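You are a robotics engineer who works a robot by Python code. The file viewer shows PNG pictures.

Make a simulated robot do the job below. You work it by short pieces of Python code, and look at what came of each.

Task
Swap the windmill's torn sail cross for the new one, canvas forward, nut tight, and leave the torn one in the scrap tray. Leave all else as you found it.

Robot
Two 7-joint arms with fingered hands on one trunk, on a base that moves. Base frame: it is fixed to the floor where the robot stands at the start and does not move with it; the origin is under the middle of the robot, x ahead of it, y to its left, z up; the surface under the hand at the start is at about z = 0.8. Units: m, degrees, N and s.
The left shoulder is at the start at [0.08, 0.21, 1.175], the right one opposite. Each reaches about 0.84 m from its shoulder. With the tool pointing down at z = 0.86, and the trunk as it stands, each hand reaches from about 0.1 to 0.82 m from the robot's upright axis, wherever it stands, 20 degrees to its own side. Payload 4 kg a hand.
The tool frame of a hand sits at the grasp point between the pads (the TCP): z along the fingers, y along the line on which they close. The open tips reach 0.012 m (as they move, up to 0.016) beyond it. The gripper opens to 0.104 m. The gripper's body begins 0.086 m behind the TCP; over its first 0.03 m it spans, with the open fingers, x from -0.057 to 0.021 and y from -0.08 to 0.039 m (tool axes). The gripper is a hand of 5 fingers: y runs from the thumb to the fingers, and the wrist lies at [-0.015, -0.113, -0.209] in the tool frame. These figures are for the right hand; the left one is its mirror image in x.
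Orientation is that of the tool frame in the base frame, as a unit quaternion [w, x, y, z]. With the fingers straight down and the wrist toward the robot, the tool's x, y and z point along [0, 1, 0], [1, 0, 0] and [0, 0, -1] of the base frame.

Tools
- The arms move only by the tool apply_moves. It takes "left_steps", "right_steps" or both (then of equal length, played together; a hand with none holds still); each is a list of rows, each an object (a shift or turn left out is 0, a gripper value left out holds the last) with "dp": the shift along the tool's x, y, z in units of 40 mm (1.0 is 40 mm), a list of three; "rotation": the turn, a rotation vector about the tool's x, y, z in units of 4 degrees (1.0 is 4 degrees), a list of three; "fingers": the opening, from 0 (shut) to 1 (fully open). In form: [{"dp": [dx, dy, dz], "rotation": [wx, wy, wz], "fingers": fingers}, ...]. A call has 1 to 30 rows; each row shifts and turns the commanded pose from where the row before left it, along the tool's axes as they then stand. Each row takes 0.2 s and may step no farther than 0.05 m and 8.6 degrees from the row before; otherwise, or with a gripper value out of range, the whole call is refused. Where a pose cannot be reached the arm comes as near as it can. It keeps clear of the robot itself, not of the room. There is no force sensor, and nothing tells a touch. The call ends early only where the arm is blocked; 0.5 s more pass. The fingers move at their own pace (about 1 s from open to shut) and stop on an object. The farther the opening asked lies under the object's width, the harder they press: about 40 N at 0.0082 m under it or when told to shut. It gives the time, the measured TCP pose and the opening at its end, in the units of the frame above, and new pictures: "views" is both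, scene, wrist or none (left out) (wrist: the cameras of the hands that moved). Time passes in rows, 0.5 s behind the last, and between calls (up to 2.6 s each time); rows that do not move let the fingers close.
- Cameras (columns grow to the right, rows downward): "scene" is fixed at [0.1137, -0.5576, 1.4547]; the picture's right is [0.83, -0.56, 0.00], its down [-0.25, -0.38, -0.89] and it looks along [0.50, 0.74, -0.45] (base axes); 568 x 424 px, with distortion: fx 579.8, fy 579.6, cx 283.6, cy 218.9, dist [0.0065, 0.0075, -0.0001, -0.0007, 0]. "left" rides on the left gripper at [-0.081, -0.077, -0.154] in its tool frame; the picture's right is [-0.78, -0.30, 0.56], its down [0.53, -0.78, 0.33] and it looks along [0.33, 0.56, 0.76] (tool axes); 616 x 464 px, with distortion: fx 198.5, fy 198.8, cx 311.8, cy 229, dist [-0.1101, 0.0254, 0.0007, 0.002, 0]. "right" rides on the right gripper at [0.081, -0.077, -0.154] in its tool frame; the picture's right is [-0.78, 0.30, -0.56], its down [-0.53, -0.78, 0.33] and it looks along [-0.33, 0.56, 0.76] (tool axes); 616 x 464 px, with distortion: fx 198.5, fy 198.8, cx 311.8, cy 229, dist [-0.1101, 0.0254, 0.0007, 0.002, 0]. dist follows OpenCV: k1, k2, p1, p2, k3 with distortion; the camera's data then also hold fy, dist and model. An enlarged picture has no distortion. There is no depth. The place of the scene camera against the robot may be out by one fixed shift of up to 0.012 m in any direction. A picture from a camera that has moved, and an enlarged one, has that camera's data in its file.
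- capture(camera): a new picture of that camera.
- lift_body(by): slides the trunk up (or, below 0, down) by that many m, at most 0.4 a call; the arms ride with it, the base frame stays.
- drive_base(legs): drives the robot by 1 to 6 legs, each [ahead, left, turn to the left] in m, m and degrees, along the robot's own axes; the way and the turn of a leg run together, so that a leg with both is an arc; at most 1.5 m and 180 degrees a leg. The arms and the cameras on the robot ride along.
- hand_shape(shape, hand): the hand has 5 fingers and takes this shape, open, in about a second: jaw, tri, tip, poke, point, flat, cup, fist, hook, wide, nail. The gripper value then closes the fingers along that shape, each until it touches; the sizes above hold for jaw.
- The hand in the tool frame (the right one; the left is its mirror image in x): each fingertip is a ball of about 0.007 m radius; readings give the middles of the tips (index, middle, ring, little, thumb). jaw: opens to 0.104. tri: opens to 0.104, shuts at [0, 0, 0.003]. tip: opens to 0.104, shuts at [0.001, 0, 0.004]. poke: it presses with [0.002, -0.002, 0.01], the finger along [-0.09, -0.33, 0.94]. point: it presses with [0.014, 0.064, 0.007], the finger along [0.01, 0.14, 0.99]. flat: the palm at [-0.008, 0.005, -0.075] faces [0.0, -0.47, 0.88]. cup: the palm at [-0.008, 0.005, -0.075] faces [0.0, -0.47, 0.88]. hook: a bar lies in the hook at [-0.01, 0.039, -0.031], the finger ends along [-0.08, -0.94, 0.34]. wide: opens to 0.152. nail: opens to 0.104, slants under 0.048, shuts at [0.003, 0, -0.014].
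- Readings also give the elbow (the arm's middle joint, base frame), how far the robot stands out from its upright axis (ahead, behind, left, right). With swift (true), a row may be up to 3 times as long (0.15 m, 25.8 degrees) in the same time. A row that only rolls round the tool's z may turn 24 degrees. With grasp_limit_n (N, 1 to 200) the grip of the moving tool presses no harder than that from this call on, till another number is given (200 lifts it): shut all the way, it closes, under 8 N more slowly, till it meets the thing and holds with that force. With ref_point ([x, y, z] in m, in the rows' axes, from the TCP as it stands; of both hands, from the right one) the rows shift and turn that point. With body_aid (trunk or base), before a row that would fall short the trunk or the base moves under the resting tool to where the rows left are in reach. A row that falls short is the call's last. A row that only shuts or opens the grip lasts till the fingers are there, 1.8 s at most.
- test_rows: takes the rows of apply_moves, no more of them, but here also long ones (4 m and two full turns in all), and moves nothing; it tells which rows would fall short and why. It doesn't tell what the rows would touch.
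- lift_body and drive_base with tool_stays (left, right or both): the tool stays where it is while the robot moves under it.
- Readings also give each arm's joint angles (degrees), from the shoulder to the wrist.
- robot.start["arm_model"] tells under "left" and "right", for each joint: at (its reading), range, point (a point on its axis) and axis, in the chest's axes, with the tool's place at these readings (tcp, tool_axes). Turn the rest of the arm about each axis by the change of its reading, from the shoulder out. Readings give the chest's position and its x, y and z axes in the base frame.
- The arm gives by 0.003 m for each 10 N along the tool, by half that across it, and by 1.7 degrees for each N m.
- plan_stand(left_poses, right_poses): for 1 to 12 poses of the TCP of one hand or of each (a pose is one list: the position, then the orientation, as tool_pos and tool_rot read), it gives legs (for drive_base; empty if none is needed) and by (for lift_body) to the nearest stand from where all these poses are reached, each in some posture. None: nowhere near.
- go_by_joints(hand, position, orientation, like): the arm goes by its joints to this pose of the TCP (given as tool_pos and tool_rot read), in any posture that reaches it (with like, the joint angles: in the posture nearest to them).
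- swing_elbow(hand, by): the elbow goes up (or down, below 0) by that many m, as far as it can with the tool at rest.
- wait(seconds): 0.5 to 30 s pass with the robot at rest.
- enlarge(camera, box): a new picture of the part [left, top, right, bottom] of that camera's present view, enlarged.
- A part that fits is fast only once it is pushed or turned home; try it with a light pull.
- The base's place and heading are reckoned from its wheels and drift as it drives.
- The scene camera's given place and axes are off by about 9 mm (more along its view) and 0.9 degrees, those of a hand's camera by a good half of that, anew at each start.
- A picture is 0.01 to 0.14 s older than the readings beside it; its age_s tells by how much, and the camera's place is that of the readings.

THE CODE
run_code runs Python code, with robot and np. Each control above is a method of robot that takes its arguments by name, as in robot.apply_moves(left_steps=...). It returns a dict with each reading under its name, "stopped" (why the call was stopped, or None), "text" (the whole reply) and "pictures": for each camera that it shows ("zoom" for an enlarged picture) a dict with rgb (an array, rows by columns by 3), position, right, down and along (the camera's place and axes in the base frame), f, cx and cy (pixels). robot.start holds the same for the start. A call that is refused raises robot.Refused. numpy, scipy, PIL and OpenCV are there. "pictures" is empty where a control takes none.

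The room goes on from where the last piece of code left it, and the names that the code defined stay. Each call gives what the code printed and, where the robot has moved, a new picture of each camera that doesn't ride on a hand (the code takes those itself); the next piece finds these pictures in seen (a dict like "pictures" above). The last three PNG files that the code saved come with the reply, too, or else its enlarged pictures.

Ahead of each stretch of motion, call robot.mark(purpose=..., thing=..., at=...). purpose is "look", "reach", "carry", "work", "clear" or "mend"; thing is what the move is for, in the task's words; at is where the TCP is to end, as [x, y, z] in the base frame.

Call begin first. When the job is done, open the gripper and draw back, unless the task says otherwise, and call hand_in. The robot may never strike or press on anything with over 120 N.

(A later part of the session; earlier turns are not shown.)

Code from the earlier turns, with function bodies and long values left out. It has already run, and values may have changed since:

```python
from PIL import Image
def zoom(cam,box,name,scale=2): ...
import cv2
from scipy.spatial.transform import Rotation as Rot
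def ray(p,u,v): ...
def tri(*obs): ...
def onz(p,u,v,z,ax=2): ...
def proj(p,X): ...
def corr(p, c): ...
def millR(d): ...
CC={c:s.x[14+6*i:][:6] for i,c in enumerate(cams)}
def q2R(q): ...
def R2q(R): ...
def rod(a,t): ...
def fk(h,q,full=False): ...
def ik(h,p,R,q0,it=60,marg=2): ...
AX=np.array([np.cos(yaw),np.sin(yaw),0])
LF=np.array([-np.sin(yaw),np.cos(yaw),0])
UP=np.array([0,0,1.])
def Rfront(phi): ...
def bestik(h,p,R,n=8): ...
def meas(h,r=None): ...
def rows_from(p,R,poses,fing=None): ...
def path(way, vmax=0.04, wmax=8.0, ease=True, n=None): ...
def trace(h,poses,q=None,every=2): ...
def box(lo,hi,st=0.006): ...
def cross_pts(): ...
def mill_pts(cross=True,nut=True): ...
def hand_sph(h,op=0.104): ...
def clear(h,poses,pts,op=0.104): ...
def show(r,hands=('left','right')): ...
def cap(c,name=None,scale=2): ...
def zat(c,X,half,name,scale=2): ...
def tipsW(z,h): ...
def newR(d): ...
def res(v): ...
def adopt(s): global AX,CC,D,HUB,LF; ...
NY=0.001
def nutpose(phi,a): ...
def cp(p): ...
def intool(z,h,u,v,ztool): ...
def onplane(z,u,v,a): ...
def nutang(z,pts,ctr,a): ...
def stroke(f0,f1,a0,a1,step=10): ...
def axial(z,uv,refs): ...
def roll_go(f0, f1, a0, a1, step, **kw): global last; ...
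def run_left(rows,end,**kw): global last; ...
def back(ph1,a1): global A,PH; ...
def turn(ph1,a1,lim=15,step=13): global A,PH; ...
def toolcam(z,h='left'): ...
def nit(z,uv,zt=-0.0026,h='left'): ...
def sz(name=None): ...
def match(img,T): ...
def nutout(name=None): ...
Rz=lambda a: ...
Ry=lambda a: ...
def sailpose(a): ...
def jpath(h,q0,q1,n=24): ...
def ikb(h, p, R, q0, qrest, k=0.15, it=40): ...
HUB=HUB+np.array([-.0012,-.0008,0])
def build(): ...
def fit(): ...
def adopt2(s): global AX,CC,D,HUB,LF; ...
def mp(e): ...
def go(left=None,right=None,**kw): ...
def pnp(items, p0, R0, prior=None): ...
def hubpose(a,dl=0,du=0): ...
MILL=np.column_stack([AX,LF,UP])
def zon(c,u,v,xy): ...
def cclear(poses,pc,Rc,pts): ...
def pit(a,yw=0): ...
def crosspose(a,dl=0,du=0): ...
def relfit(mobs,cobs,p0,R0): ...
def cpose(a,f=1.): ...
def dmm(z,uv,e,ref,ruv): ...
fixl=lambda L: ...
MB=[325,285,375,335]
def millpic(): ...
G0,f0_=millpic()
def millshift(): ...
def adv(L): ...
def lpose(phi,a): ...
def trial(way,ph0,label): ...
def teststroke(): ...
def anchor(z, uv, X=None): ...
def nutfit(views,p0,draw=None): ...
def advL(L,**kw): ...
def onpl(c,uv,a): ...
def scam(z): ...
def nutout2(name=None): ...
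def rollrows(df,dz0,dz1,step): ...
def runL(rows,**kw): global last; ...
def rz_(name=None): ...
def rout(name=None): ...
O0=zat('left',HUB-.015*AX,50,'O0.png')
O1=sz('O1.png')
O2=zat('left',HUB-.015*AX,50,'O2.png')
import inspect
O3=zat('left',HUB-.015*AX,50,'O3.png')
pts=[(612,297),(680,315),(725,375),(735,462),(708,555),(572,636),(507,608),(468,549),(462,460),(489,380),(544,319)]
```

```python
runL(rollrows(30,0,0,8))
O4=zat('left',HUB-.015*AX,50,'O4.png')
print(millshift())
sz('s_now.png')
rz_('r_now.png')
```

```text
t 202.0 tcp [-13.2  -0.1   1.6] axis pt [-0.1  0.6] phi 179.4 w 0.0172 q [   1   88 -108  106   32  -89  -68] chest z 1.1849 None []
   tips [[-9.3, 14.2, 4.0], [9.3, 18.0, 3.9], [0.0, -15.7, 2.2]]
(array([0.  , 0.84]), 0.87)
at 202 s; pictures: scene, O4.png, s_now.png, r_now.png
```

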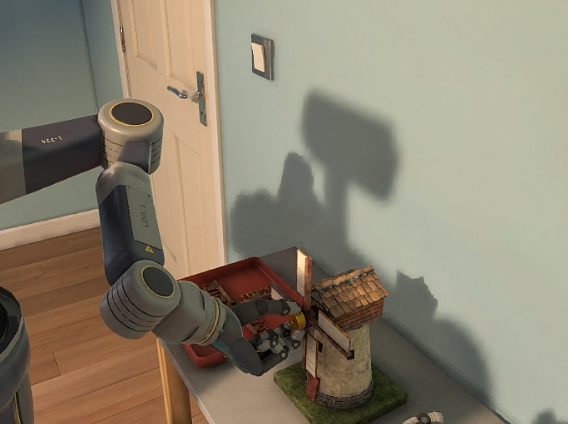

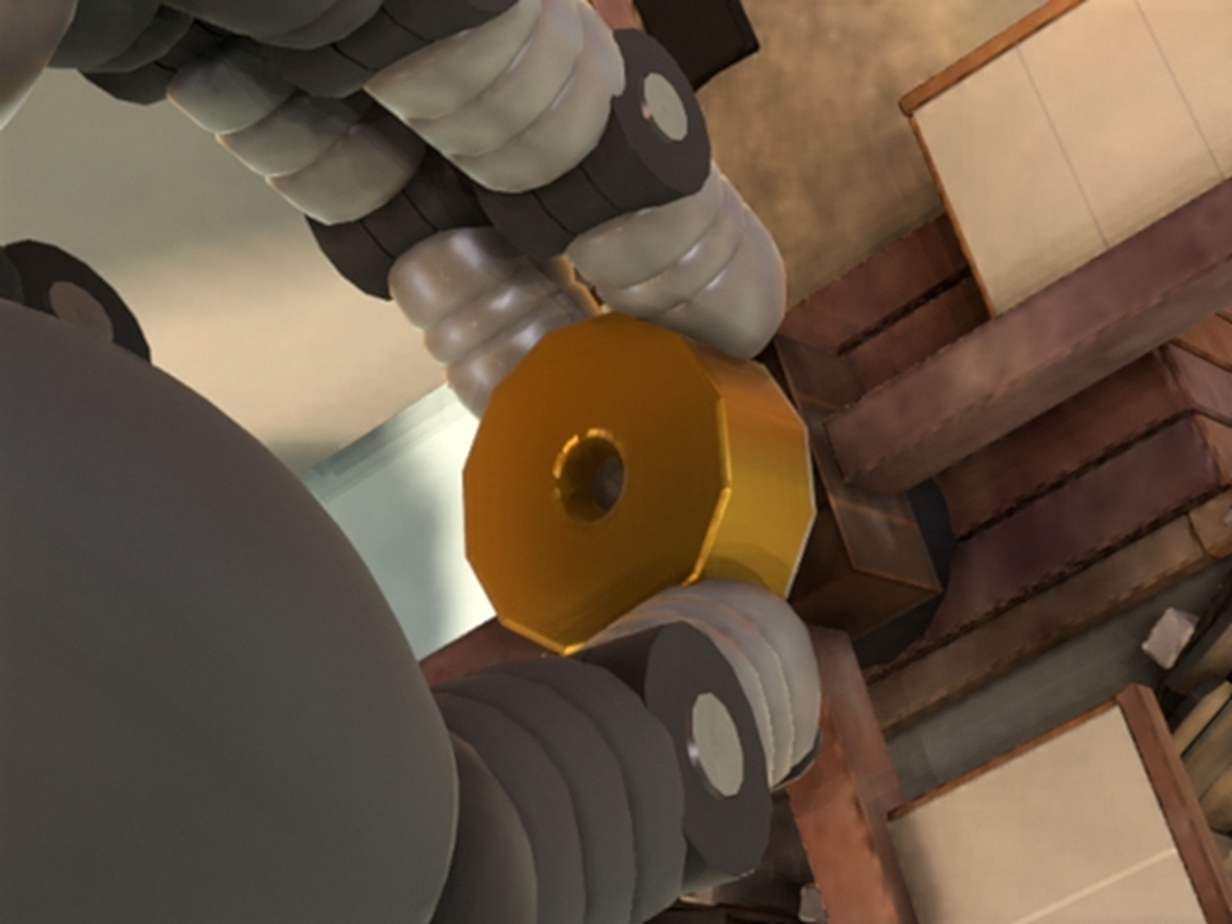

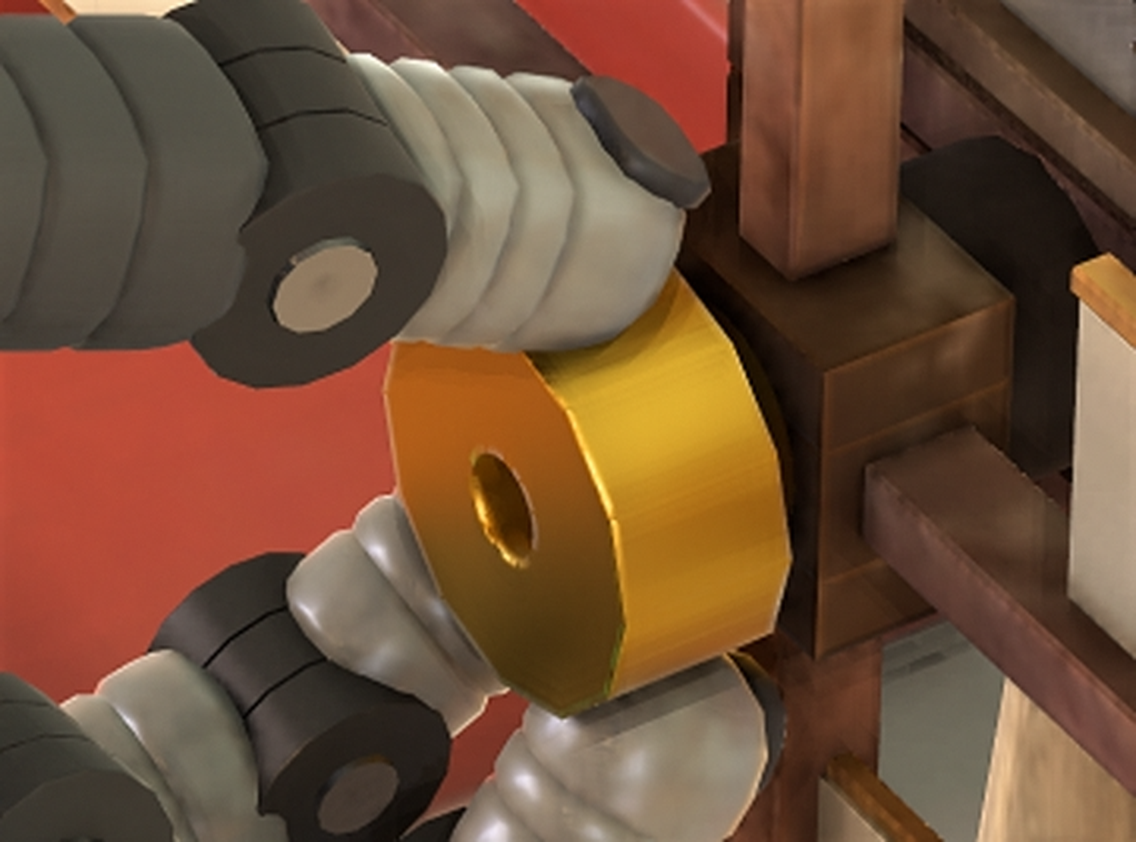

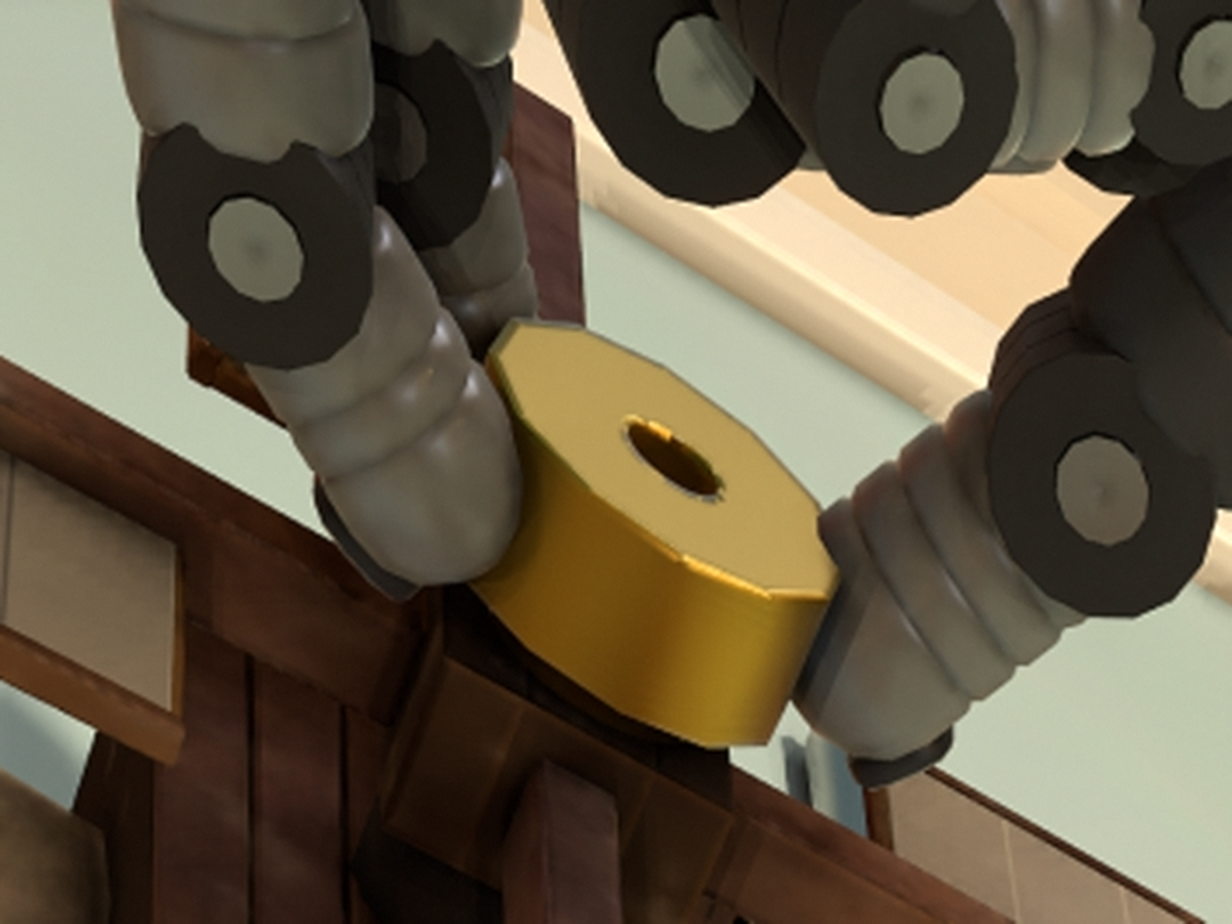

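```python
pts=[(612,311),(680,335),(721,398),(728,490),(697,578),(565,654),(502,621),(466,557),(465,472),(495,388),(549,331)]
print(nutang(O4,pts,(589,475),-.0161))
rows=rollrows(20,0,0,8)
print(robot.test_rows(left_steps=rows,ref_point=[0,NY,0])['text'][:400])
runL(rows)
O5=zat('left',HUB-.015*AX,50,'O5.png')
print(millshift())
sz('s_now.png')
rz_('r_now.png')
```

```text
(array([-3.3, -0.4]), np.float64(0.1), np.float64(13.37))
every row is in reach
left fingertips at the last pose, as now bent (base frame): [[0.494, -0.025, 0.965], [0.493, -0.041, 0.956], [0.421, -0.059, 0.971], [0.417, -0.07, 0.968], [0.491, -0.044, 0.991]]
t 202.9 tcp [-14.2  -0.4   2.1] axis pt [-0.1  1.2] phi 199.7 w 0.0177 q [  -8   90 -112   99   40  -98  -80] chest z 1.1832 None []
   tips [[-9.1, 12.4, 4.3], [8.6, 17.7, 4.8], [1.5, -16.9, 1.2]]
(array([0.34, 1.01]), 0.86)
at 203 s; pictures: scene, O5.png, s_now.png, r_now.png
```

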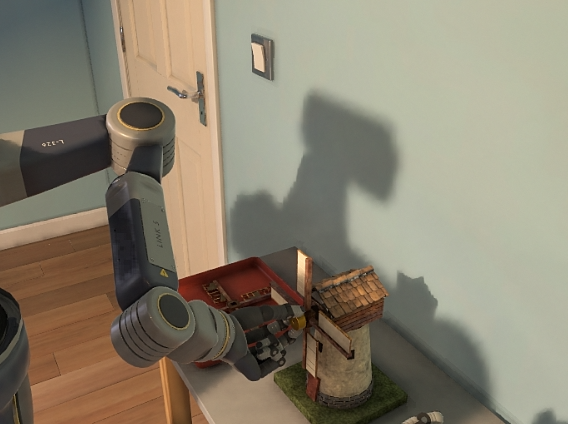

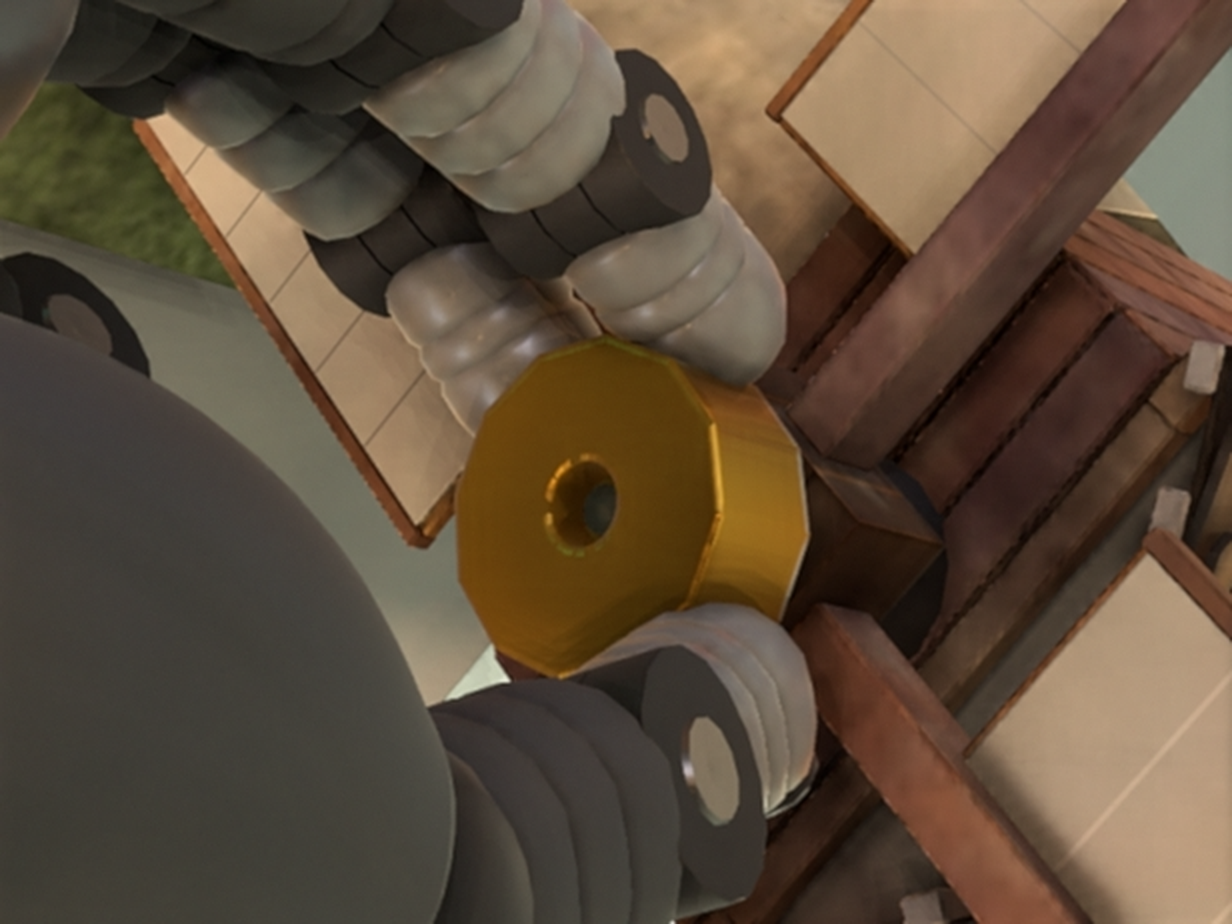

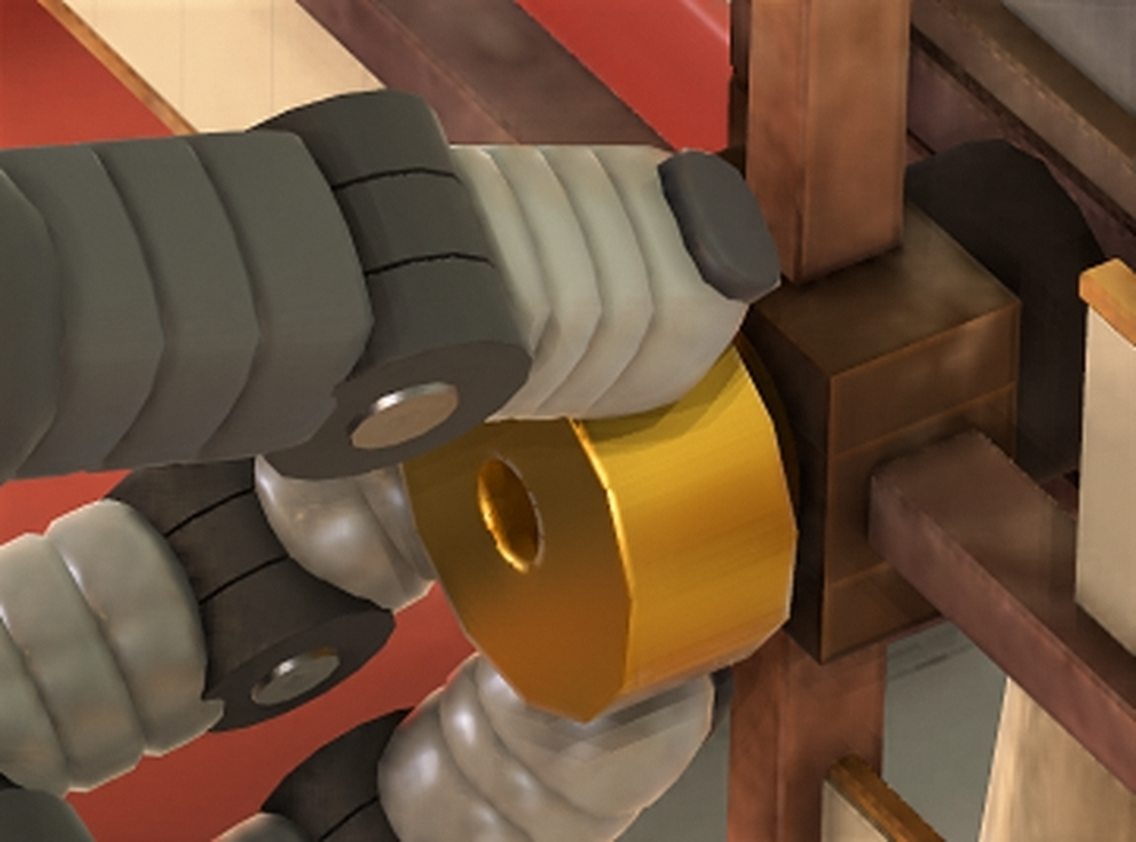

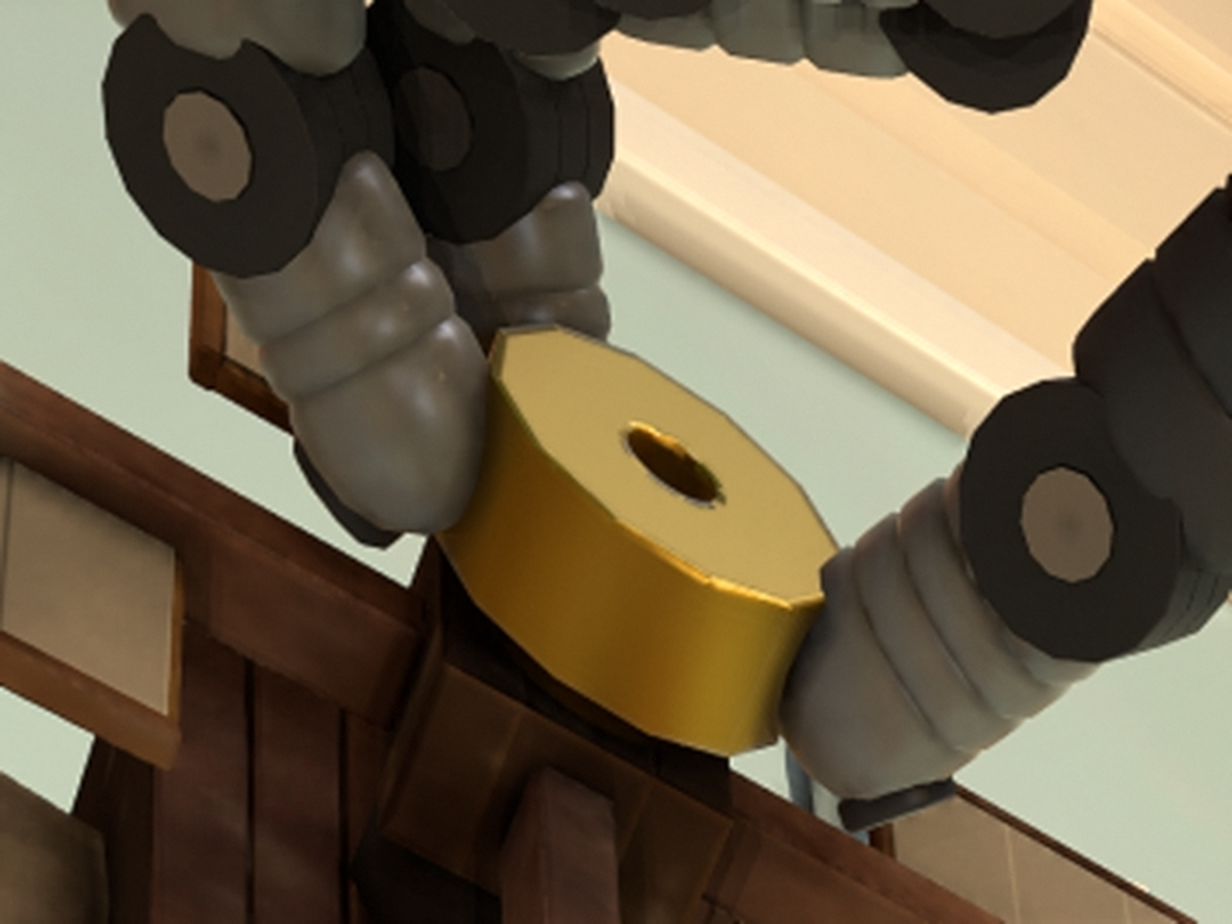

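```python
pts=[(606,337),(672,361),(713,425),(720,516),(688,602),(558,678),(496,645),(460,580),(457,495),(487,411),(542,355)]
print(nutang(O5,pts,(581,504),-.0161))
rows=[{'fingers':0.42}]+rollrows(-155,0,0,20)
print(robot.test_rows(left_steps=rows,ref_point=[0,NY,0])['text'][:200])
runL(rows)
O6=zat('left',HUB-.015*AX,50,'O6.png')
print(nutout2('s_now.png'))
rz_('r_now.png')
```

```text
(array([-5.2,  0.5]), np.float64(-9.2), np.float64(13.19))
every row is in reach
left fingertips at the last pose, as now bent (base frame): [[0.492, -0.053, 0.977], [0.493, -0.043, 0.992], [0.424, -0.012, 0.989], [0.421, -0.003, 0.997], [0.492, -0.025, 0.963
t 207.2 tcp [-14.    0.5  -0.7] axis pt [-0.2  0.1] phi 44.6 w 0.0438 q [  52   28 -116   95 -112  -45   81] chest z 1.1828 None []
   tips [[-9.0, 29.0, 4.0], [9.2, 29.4, 3.7], [-0.2, -30.7, 2.6]]
(np.float64(-16.1), np.float64(220.9), array([0.34, 1.01]), 0.63)
at 207 s; pictures: scene, O6.png, s_now.png, r_now.png
```

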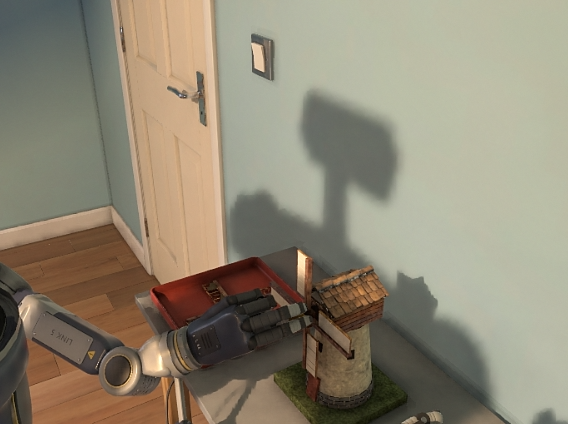

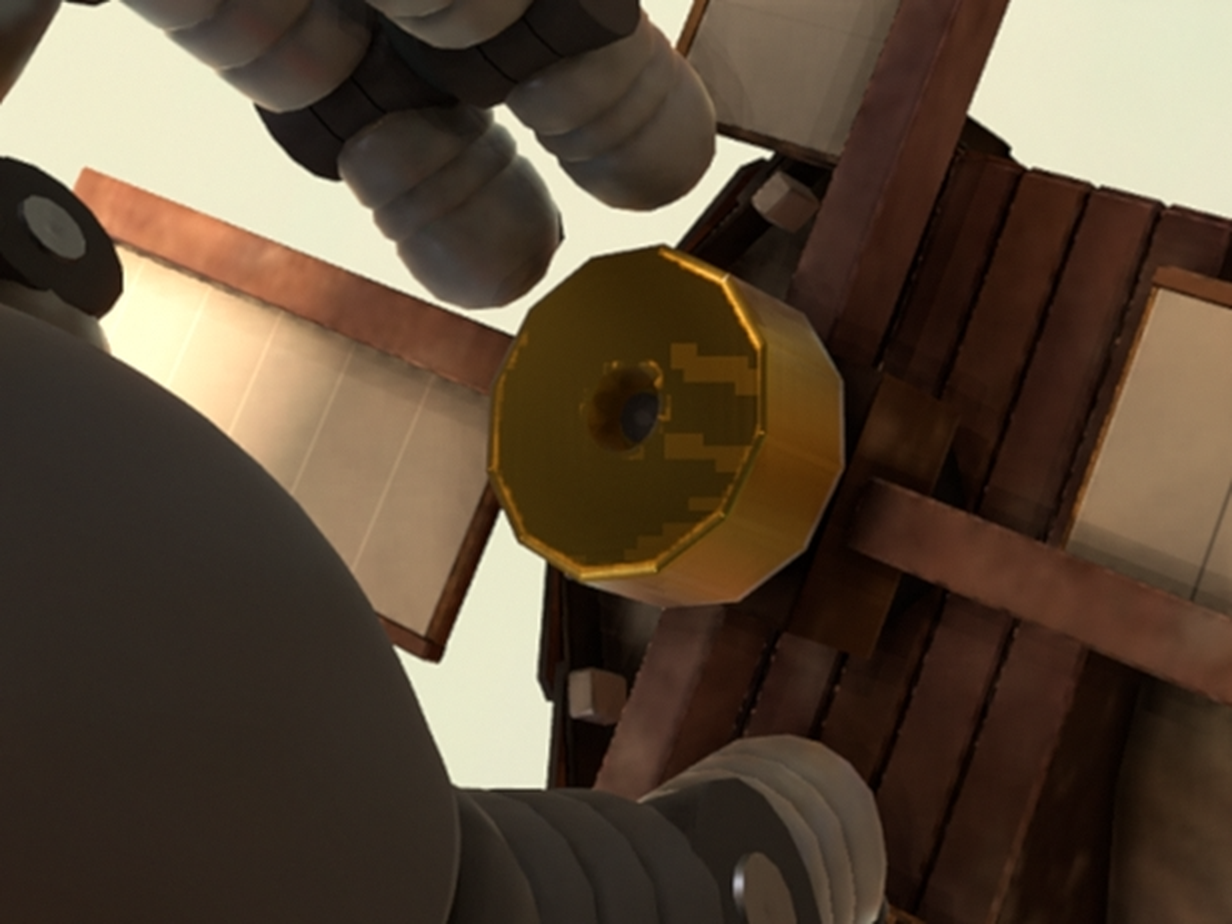

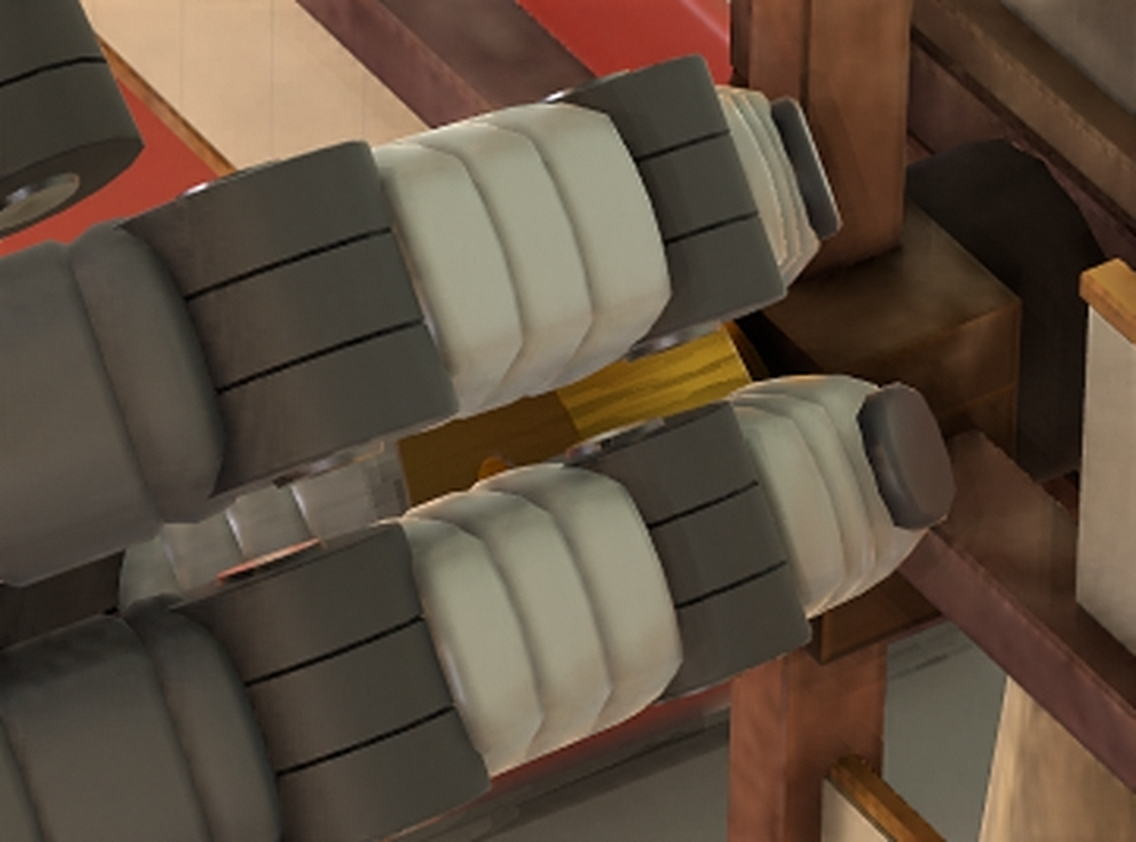

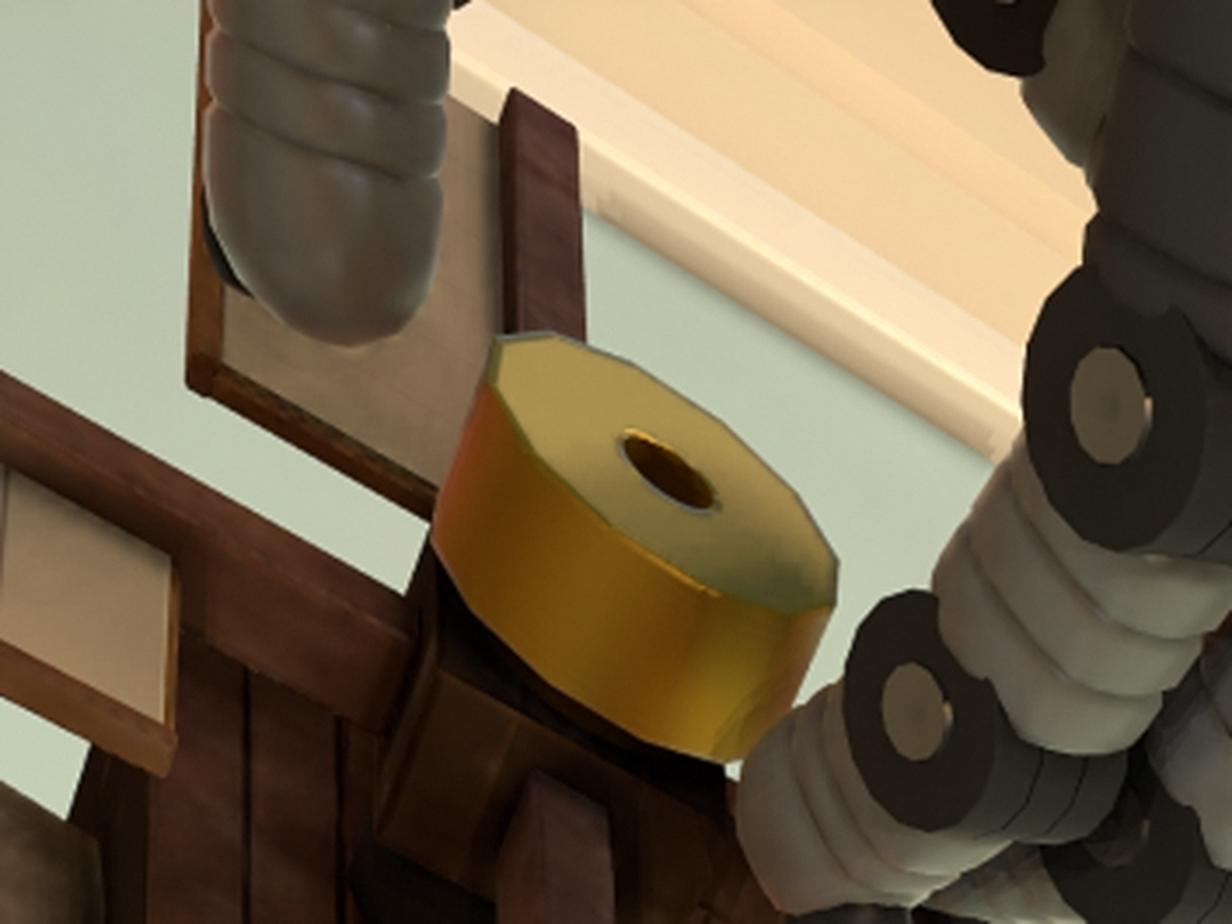

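```python
pts=[(662,246),(726,272),(763,343),(762,433),(723,517),(655,572),(579,578),(519,540),(489,472),(495,385),(532,308),(593,257)]
print(nutang(O6,pts,np.mean(pts,0),-.0161))
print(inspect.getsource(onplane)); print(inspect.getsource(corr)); print(CC, NY)
def nut_tool(z,uv,a=-.0161):
    c=onplane(z,*uv,a);X=HUB+a*AX+c[0]*LF+c[1]*UP
    p,R=z['tool']['left'];return (R.T@(X-p)*1000).round(1)
for n,z,uv in (('O2',O2,(625,467)),('O3',O3,(593,463)),('O4',O4,(589,475)),('O5',O5,(581,504)),('O6',O6,np.mean(pts,0))):
    print(n,nut_tool(z,uv),(z['tips']['left'][[0,1,4]]*1000).round(1).tolist())
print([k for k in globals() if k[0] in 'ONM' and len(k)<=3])
```

```text
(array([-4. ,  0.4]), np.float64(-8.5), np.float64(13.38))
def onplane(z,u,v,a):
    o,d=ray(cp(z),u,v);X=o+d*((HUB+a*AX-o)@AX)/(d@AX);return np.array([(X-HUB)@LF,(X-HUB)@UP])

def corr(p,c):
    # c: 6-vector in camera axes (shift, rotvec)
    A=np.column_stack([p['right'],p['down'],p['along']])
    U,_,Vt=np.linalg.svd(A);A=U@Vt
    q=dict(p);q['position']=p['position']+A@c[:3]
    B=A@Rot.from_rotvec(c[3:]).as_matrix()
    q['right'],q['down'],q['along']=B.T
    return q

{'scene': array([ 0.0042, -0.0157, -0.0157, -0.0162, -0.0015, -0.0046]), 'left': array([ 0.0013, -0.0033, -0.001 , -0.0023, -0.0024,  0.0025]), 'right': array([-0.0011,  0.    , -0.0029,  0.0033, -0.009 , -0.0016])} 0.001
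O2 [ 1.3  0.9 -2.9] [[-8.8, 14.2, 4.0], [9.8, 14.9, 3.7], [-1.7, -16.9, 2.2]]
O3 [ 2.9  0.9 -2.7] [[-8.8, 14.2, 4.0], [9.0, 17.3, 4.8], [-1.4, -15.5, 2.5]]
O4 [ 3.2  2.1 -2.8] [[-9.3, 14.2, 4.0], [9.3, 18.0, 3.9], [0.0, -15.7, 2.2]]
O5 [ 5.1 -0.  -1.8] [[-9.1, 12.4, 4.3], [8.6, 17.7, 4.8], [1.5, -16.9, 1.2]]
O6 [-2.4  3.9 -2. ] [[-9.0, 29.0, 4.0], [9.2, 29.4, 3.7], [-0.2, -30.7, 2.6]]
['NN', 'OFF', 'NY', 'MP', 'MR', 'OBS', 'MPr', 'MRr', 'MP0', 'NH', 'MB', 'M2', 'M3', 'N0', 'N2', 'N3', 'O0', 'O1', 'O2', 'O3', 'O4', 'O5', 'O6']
at 207 s; pictures: none, as the robot has not moved
```

```python
for n,z in (('O1',O1),('O6',O6)):
    p,R=z['tool']['left'];print(n,(MILL.T@(p-HUB)*1000).round(1),np.degrees(Rot.from_matrix(Rfront(44.5).T@R).as_rotvec()).round(2),z['cx'],z['cy'],z['f'])
Image.fromarray(O1['rgb']).resize((1232,924),Image.LANCZOS).save('O1.png')
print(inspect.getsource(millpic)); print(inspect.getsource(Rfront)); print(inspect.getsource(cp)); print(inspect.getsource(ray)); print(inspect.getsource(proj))
```

```text
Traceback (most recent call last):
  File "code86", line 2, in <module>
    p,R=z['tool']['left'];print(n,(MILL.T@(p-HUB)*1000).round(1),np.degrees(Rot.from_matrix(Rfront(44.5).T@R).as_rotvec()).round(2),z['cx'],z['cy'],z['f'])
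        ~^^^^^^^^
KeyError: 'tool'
at 207 s; pictures: none, as the robot has not moved
```

```python
for n,z in (('O0',O0),('O6',O6)):
    p,R=z['tool']['left'];print(n,(MILL.T@(p-HUB)*1000).round(1),np.degrees(Rot.from_matrix(Rfront(44.5).T@R).as_rotvec()).round(2),z['cx'],z['cy'],z['f'])
Image.fromarray(O0['rgb']).resize((1232,924),Image.LANCZOS).save('O0.png')
Z=robot.enlarge(camera='scene',box=[262,240,422,424])['pictures']['zoom']
Image.fromarray(Z['rgb']).resize((Z['rgb'].shape[1]*2,Z['rgb'].shape[0]*2),Image.LANCZOS).save('mill.png')
```

```text
O0 [-12.3   0.6   0.1] [-0.14 -0.76 -0.06] 320.1 6.0 1196.5
O6 [-14.    0.5  -0.7] [-0.31 -0.57  0.06] 320.0 -6.0 1194.1
at 207 s; pictures: O0.png, mill.png
```

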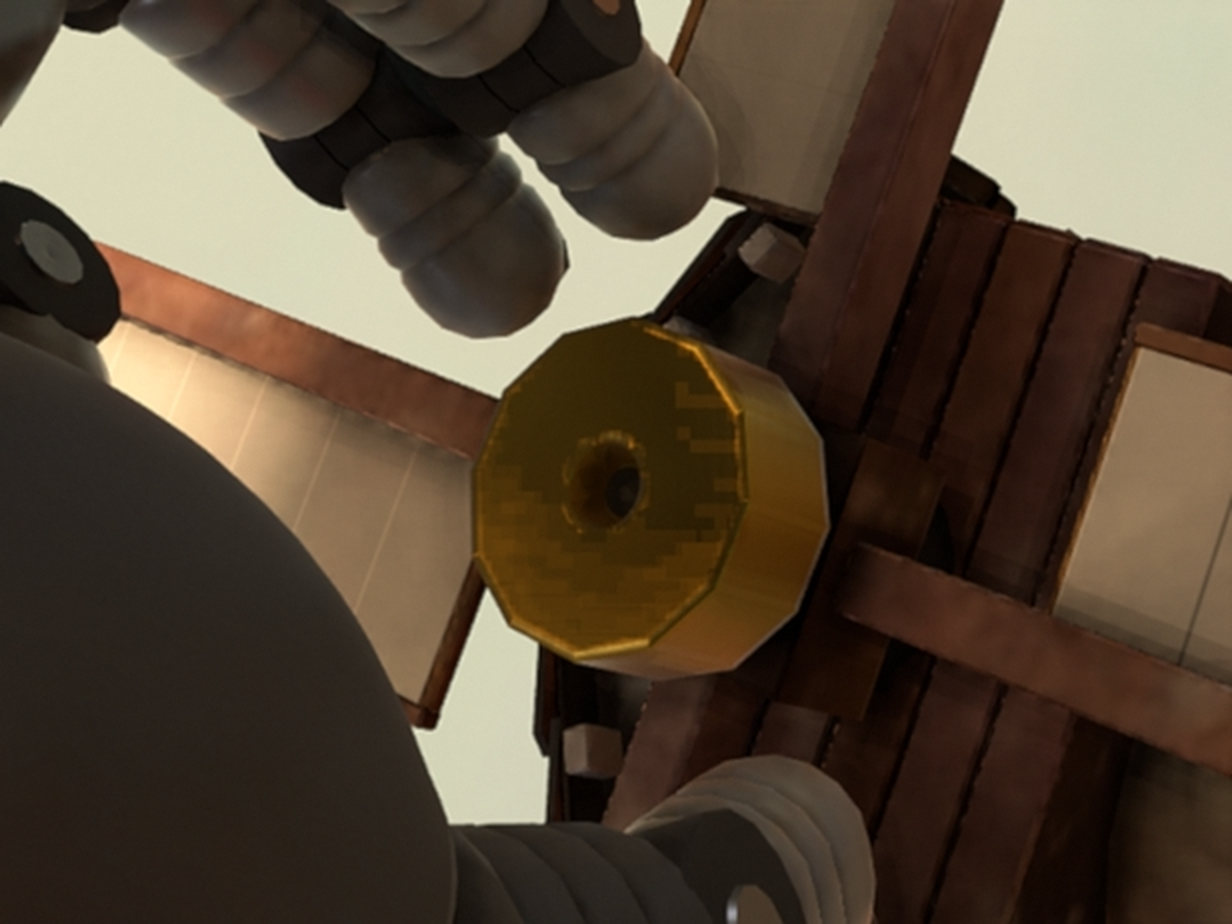

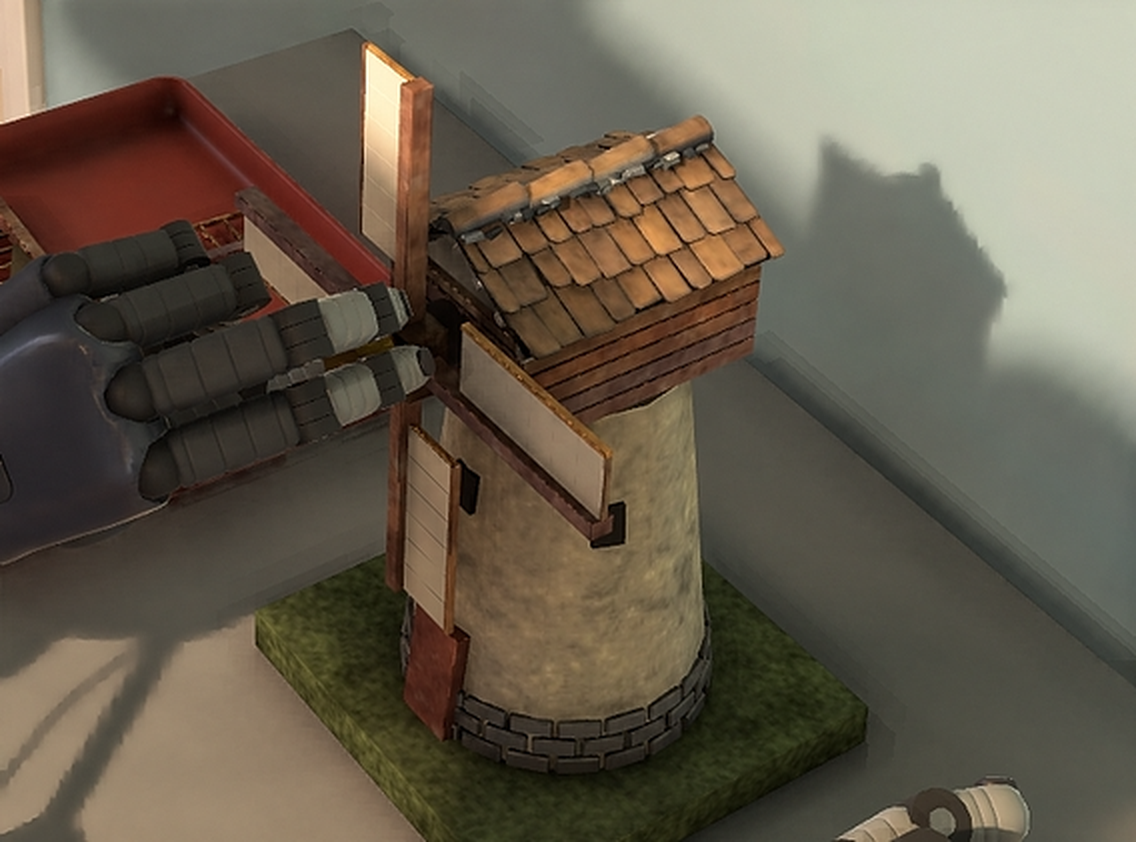

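```python
print(nutang(O0,[(640,317),(705,345),(743,414),(745,502),(712,588),(647,647),(574,657),(510,622),(476,556),(477,470),(509,390),(571,332)],(609,487),-.0161))
z=dict(robot.enlarge(camera='scene',box=MB)['pictures']['zoom']);z['cam']='scene';z['scale']=1
G=cv2.cvtColor(z['rgb'],cv2.COLOR_RGB2GRAY)
P0=np.array([[u,v] for u in range(110,520,40) for v in range(60,260,40) if v<300-0.33*u+30],np.float32)
P1,st,err=cv2.calcOpticalFlowPyrLK(G0,G,P0.reshape(-1,1,2),None,winSize=(51,51),maxLevel=3)
P1=P1.reshape(-1,2)
def onz(z,uv,h):
    o,d=ray(cp(z),*uv);return o+d*(h-o[2])/d[2]
A=[];b=[]
for a0,a1,e in zip(P0,P1,err.ravel()):
    X0=onz(z,a0,0.995);X1=onz(z,a1,0.995);r=X0-HUB
    A+=[[1,0,-r[1]],[0,1,r[0]]];b+=list((X1-X0)[:2])
A=np.array(A);b=np.array(b);s=np.linalg.lstsq(A,b,rcond=None)[0]
print('hub shift mm',(s[:2]*1000).round(2),'yaw',np.degrees(s[2]).round(2),'res',((A@s-b).std()*1000).round(3),len(P0))
```

```text
(array([ 2. , -0.1]), np.float64(-11.8), np.float64(13.23))
hub shift mm [-1.81 -3.65] yaw 1.83 res 0.382 48
at 207 s; pictures: 466_zoom.png
```

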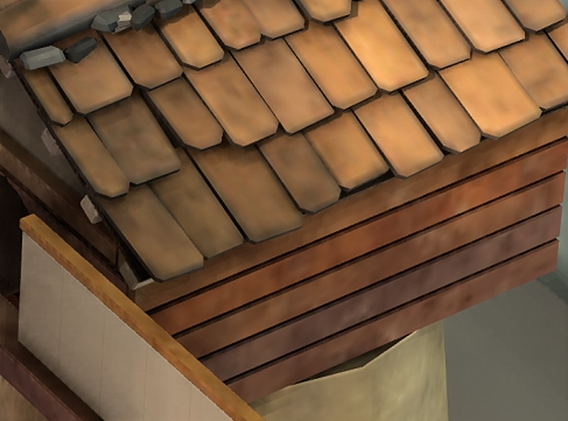

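```python
HUB0=HUB.copy();AX0=AX.copy()
HUB=HUB+np.array([-.0017,-.0036,0])
Rz=rod(np.array([0,0,1.]),np.radians(1.8));AX=Rz@AX;LF=Rz@LF;MILL=Rz@MILL
p,R=meas('left');pt,Rt=lpose(44.6,-.0132)
dp=R.T@((pt+NY*Rt[:,1])-(p+NY*R[:,1]));rv=np.degrees(Rot.from_matrix(R.T@Rt).as_rotvec())
print((dp*1000).round(2),rv.round(2))
robot.mark(purpose='work',thing='nut',at=[round(float(x),4) for x in pt])
rows=[{'dp':list(dp/.04),'rotation':list(rv/4)},{'fingers':0.0}]+rollrows(50,0,0,9)
print(robot.test_rows(left_steps=rows,ref_point=[0,NY,0])['text'][:22])
runL(rows,grasp_limit_n=22)
O7=zat('left',HUB-.015*AX,50,'O7.png')
print(millshift())
rz_('r_now.png')
```

```text
[-2.82  2.7  -0.62] [1.57 1.85 0.04]
every row is in reach

t 210.2 tcp [-13.1   1.7   1.4] axis pt [0.7 1.4] phi 94.5 w 0.0166 q [  46   40 -109  112  -40  -36  -16] chest z 1.183 None []
   tips [[-10.1, 16.9, 4.1], [9.8, 15.2, 3.0], [-2.7, -15.9, 3.5]]
(array([0.34, 1.01]), 0.86)
at 210 s; pictures: scene, O7.png, r_now.png
```

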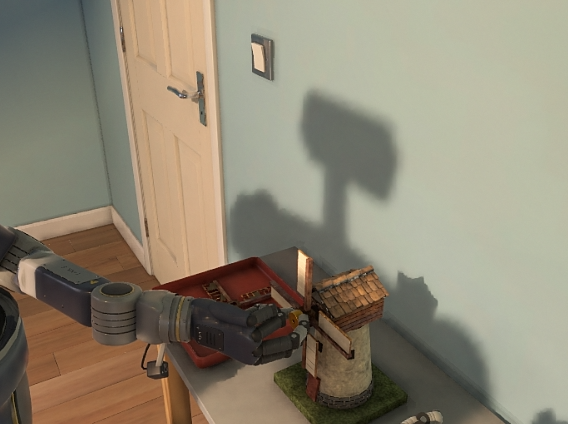

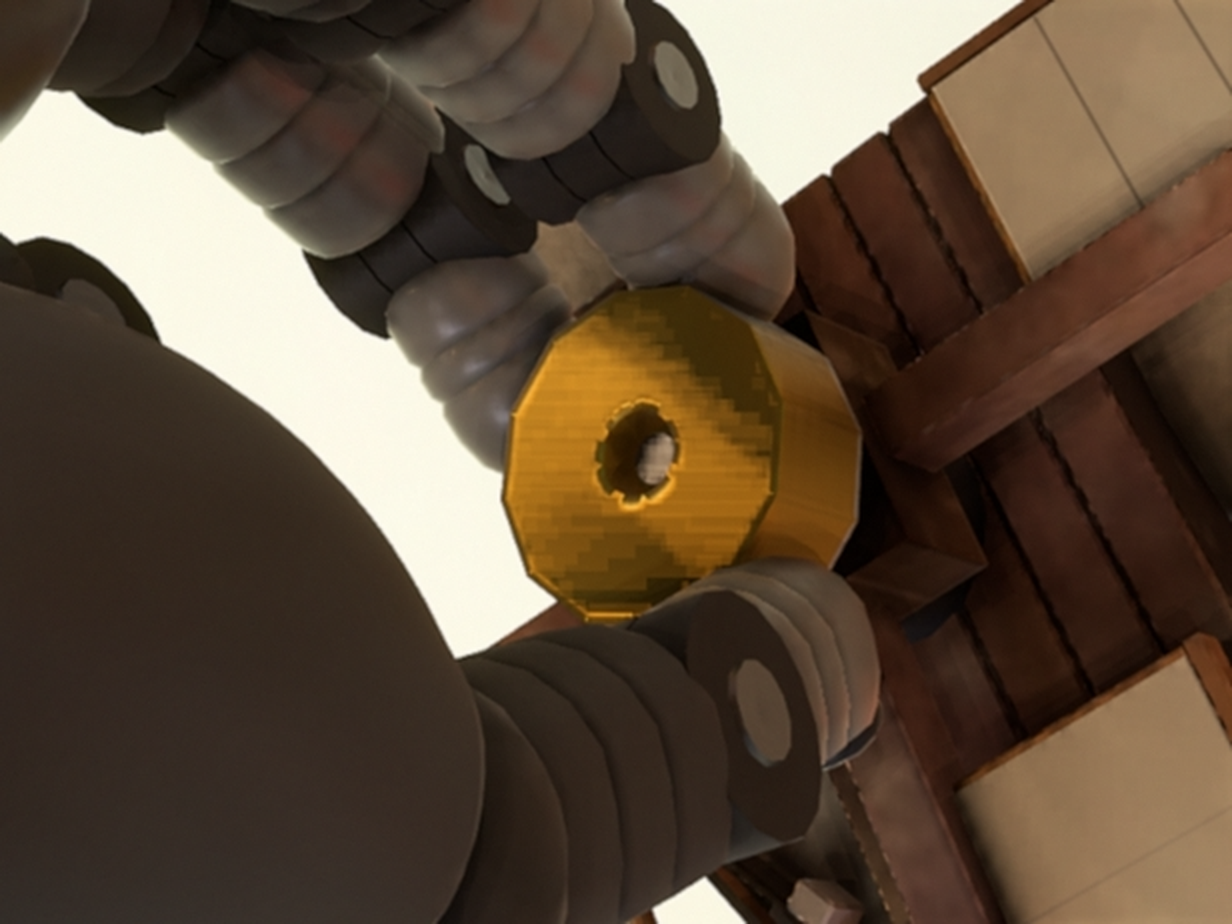

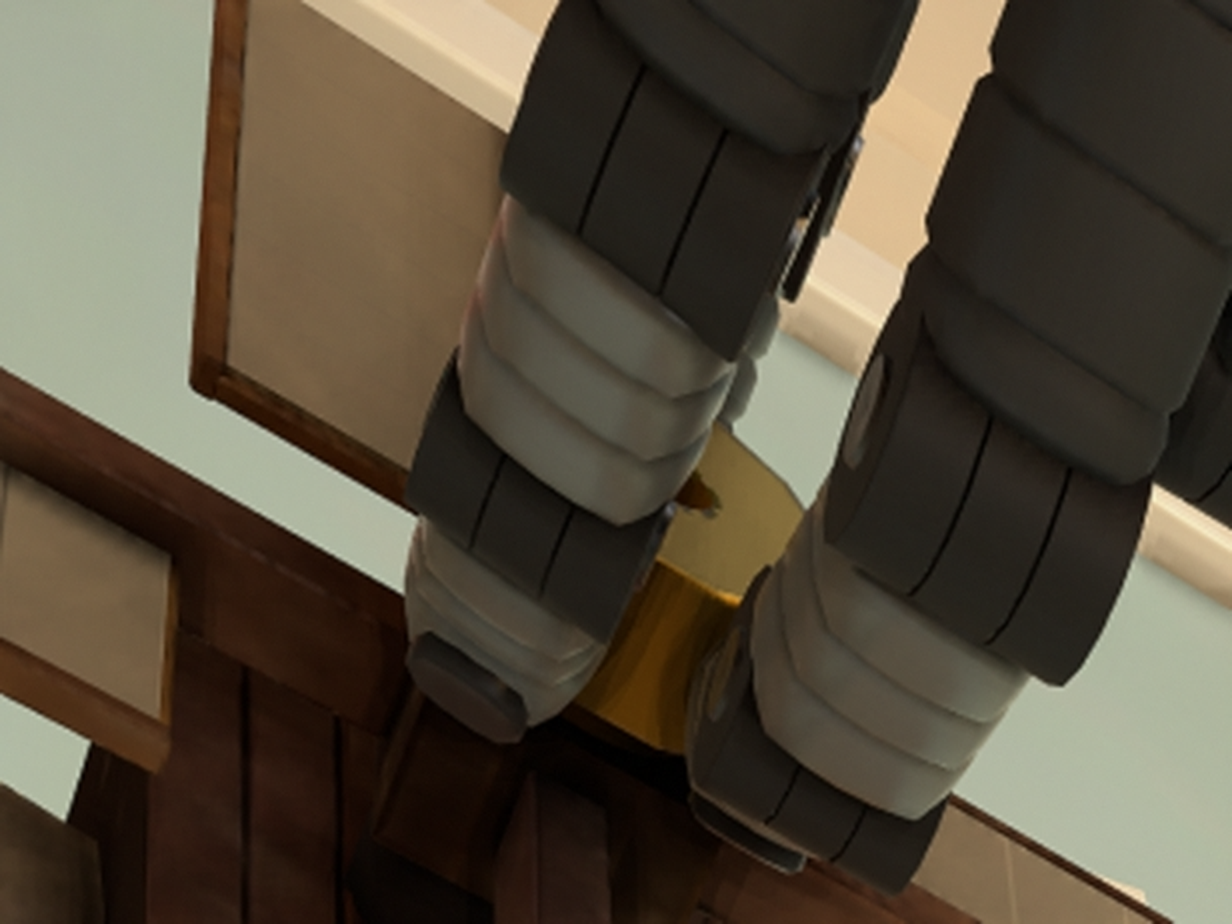

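```python
pts=[(687,286),(749,321),(779,398),(773,490),(586,621),(528,573),(503,498),(511,414),(554,338),(617,291)]
print(nutang(O7,pts,(638,453),-.0161),nut_tool(O7,(638,453)))
```

```text
(array([ 1. , -1.8]), np.float64(-14.1), np.float64(13.35)) [-3.2  0.9 -3. ]
at 210 s; pictures: none, as the robot has not moved
```

```python
runL(rollrows(20,0,0,8))
O8=zat('left',HUB-.015*AX,50,'O8.png')
print(millshift())
sz('s_now.png')
```

```text
t 211.2 tcp [-11.    1.1   1.2] axis pt [0.2 0.8] phi 114.6 w 0.0162 q [  33   55 -107  115  -19  -53  -33] chest z 1.183 None []
   tips [[-10.1, 16.3, 3.9], [9.8, 15.2, 3.0], [-1.0, -15.2, 3.4]]
(array([0.34, 1.01]), 0.86)
at 211 s; pictures: scene, O8.png, s_now.png
```

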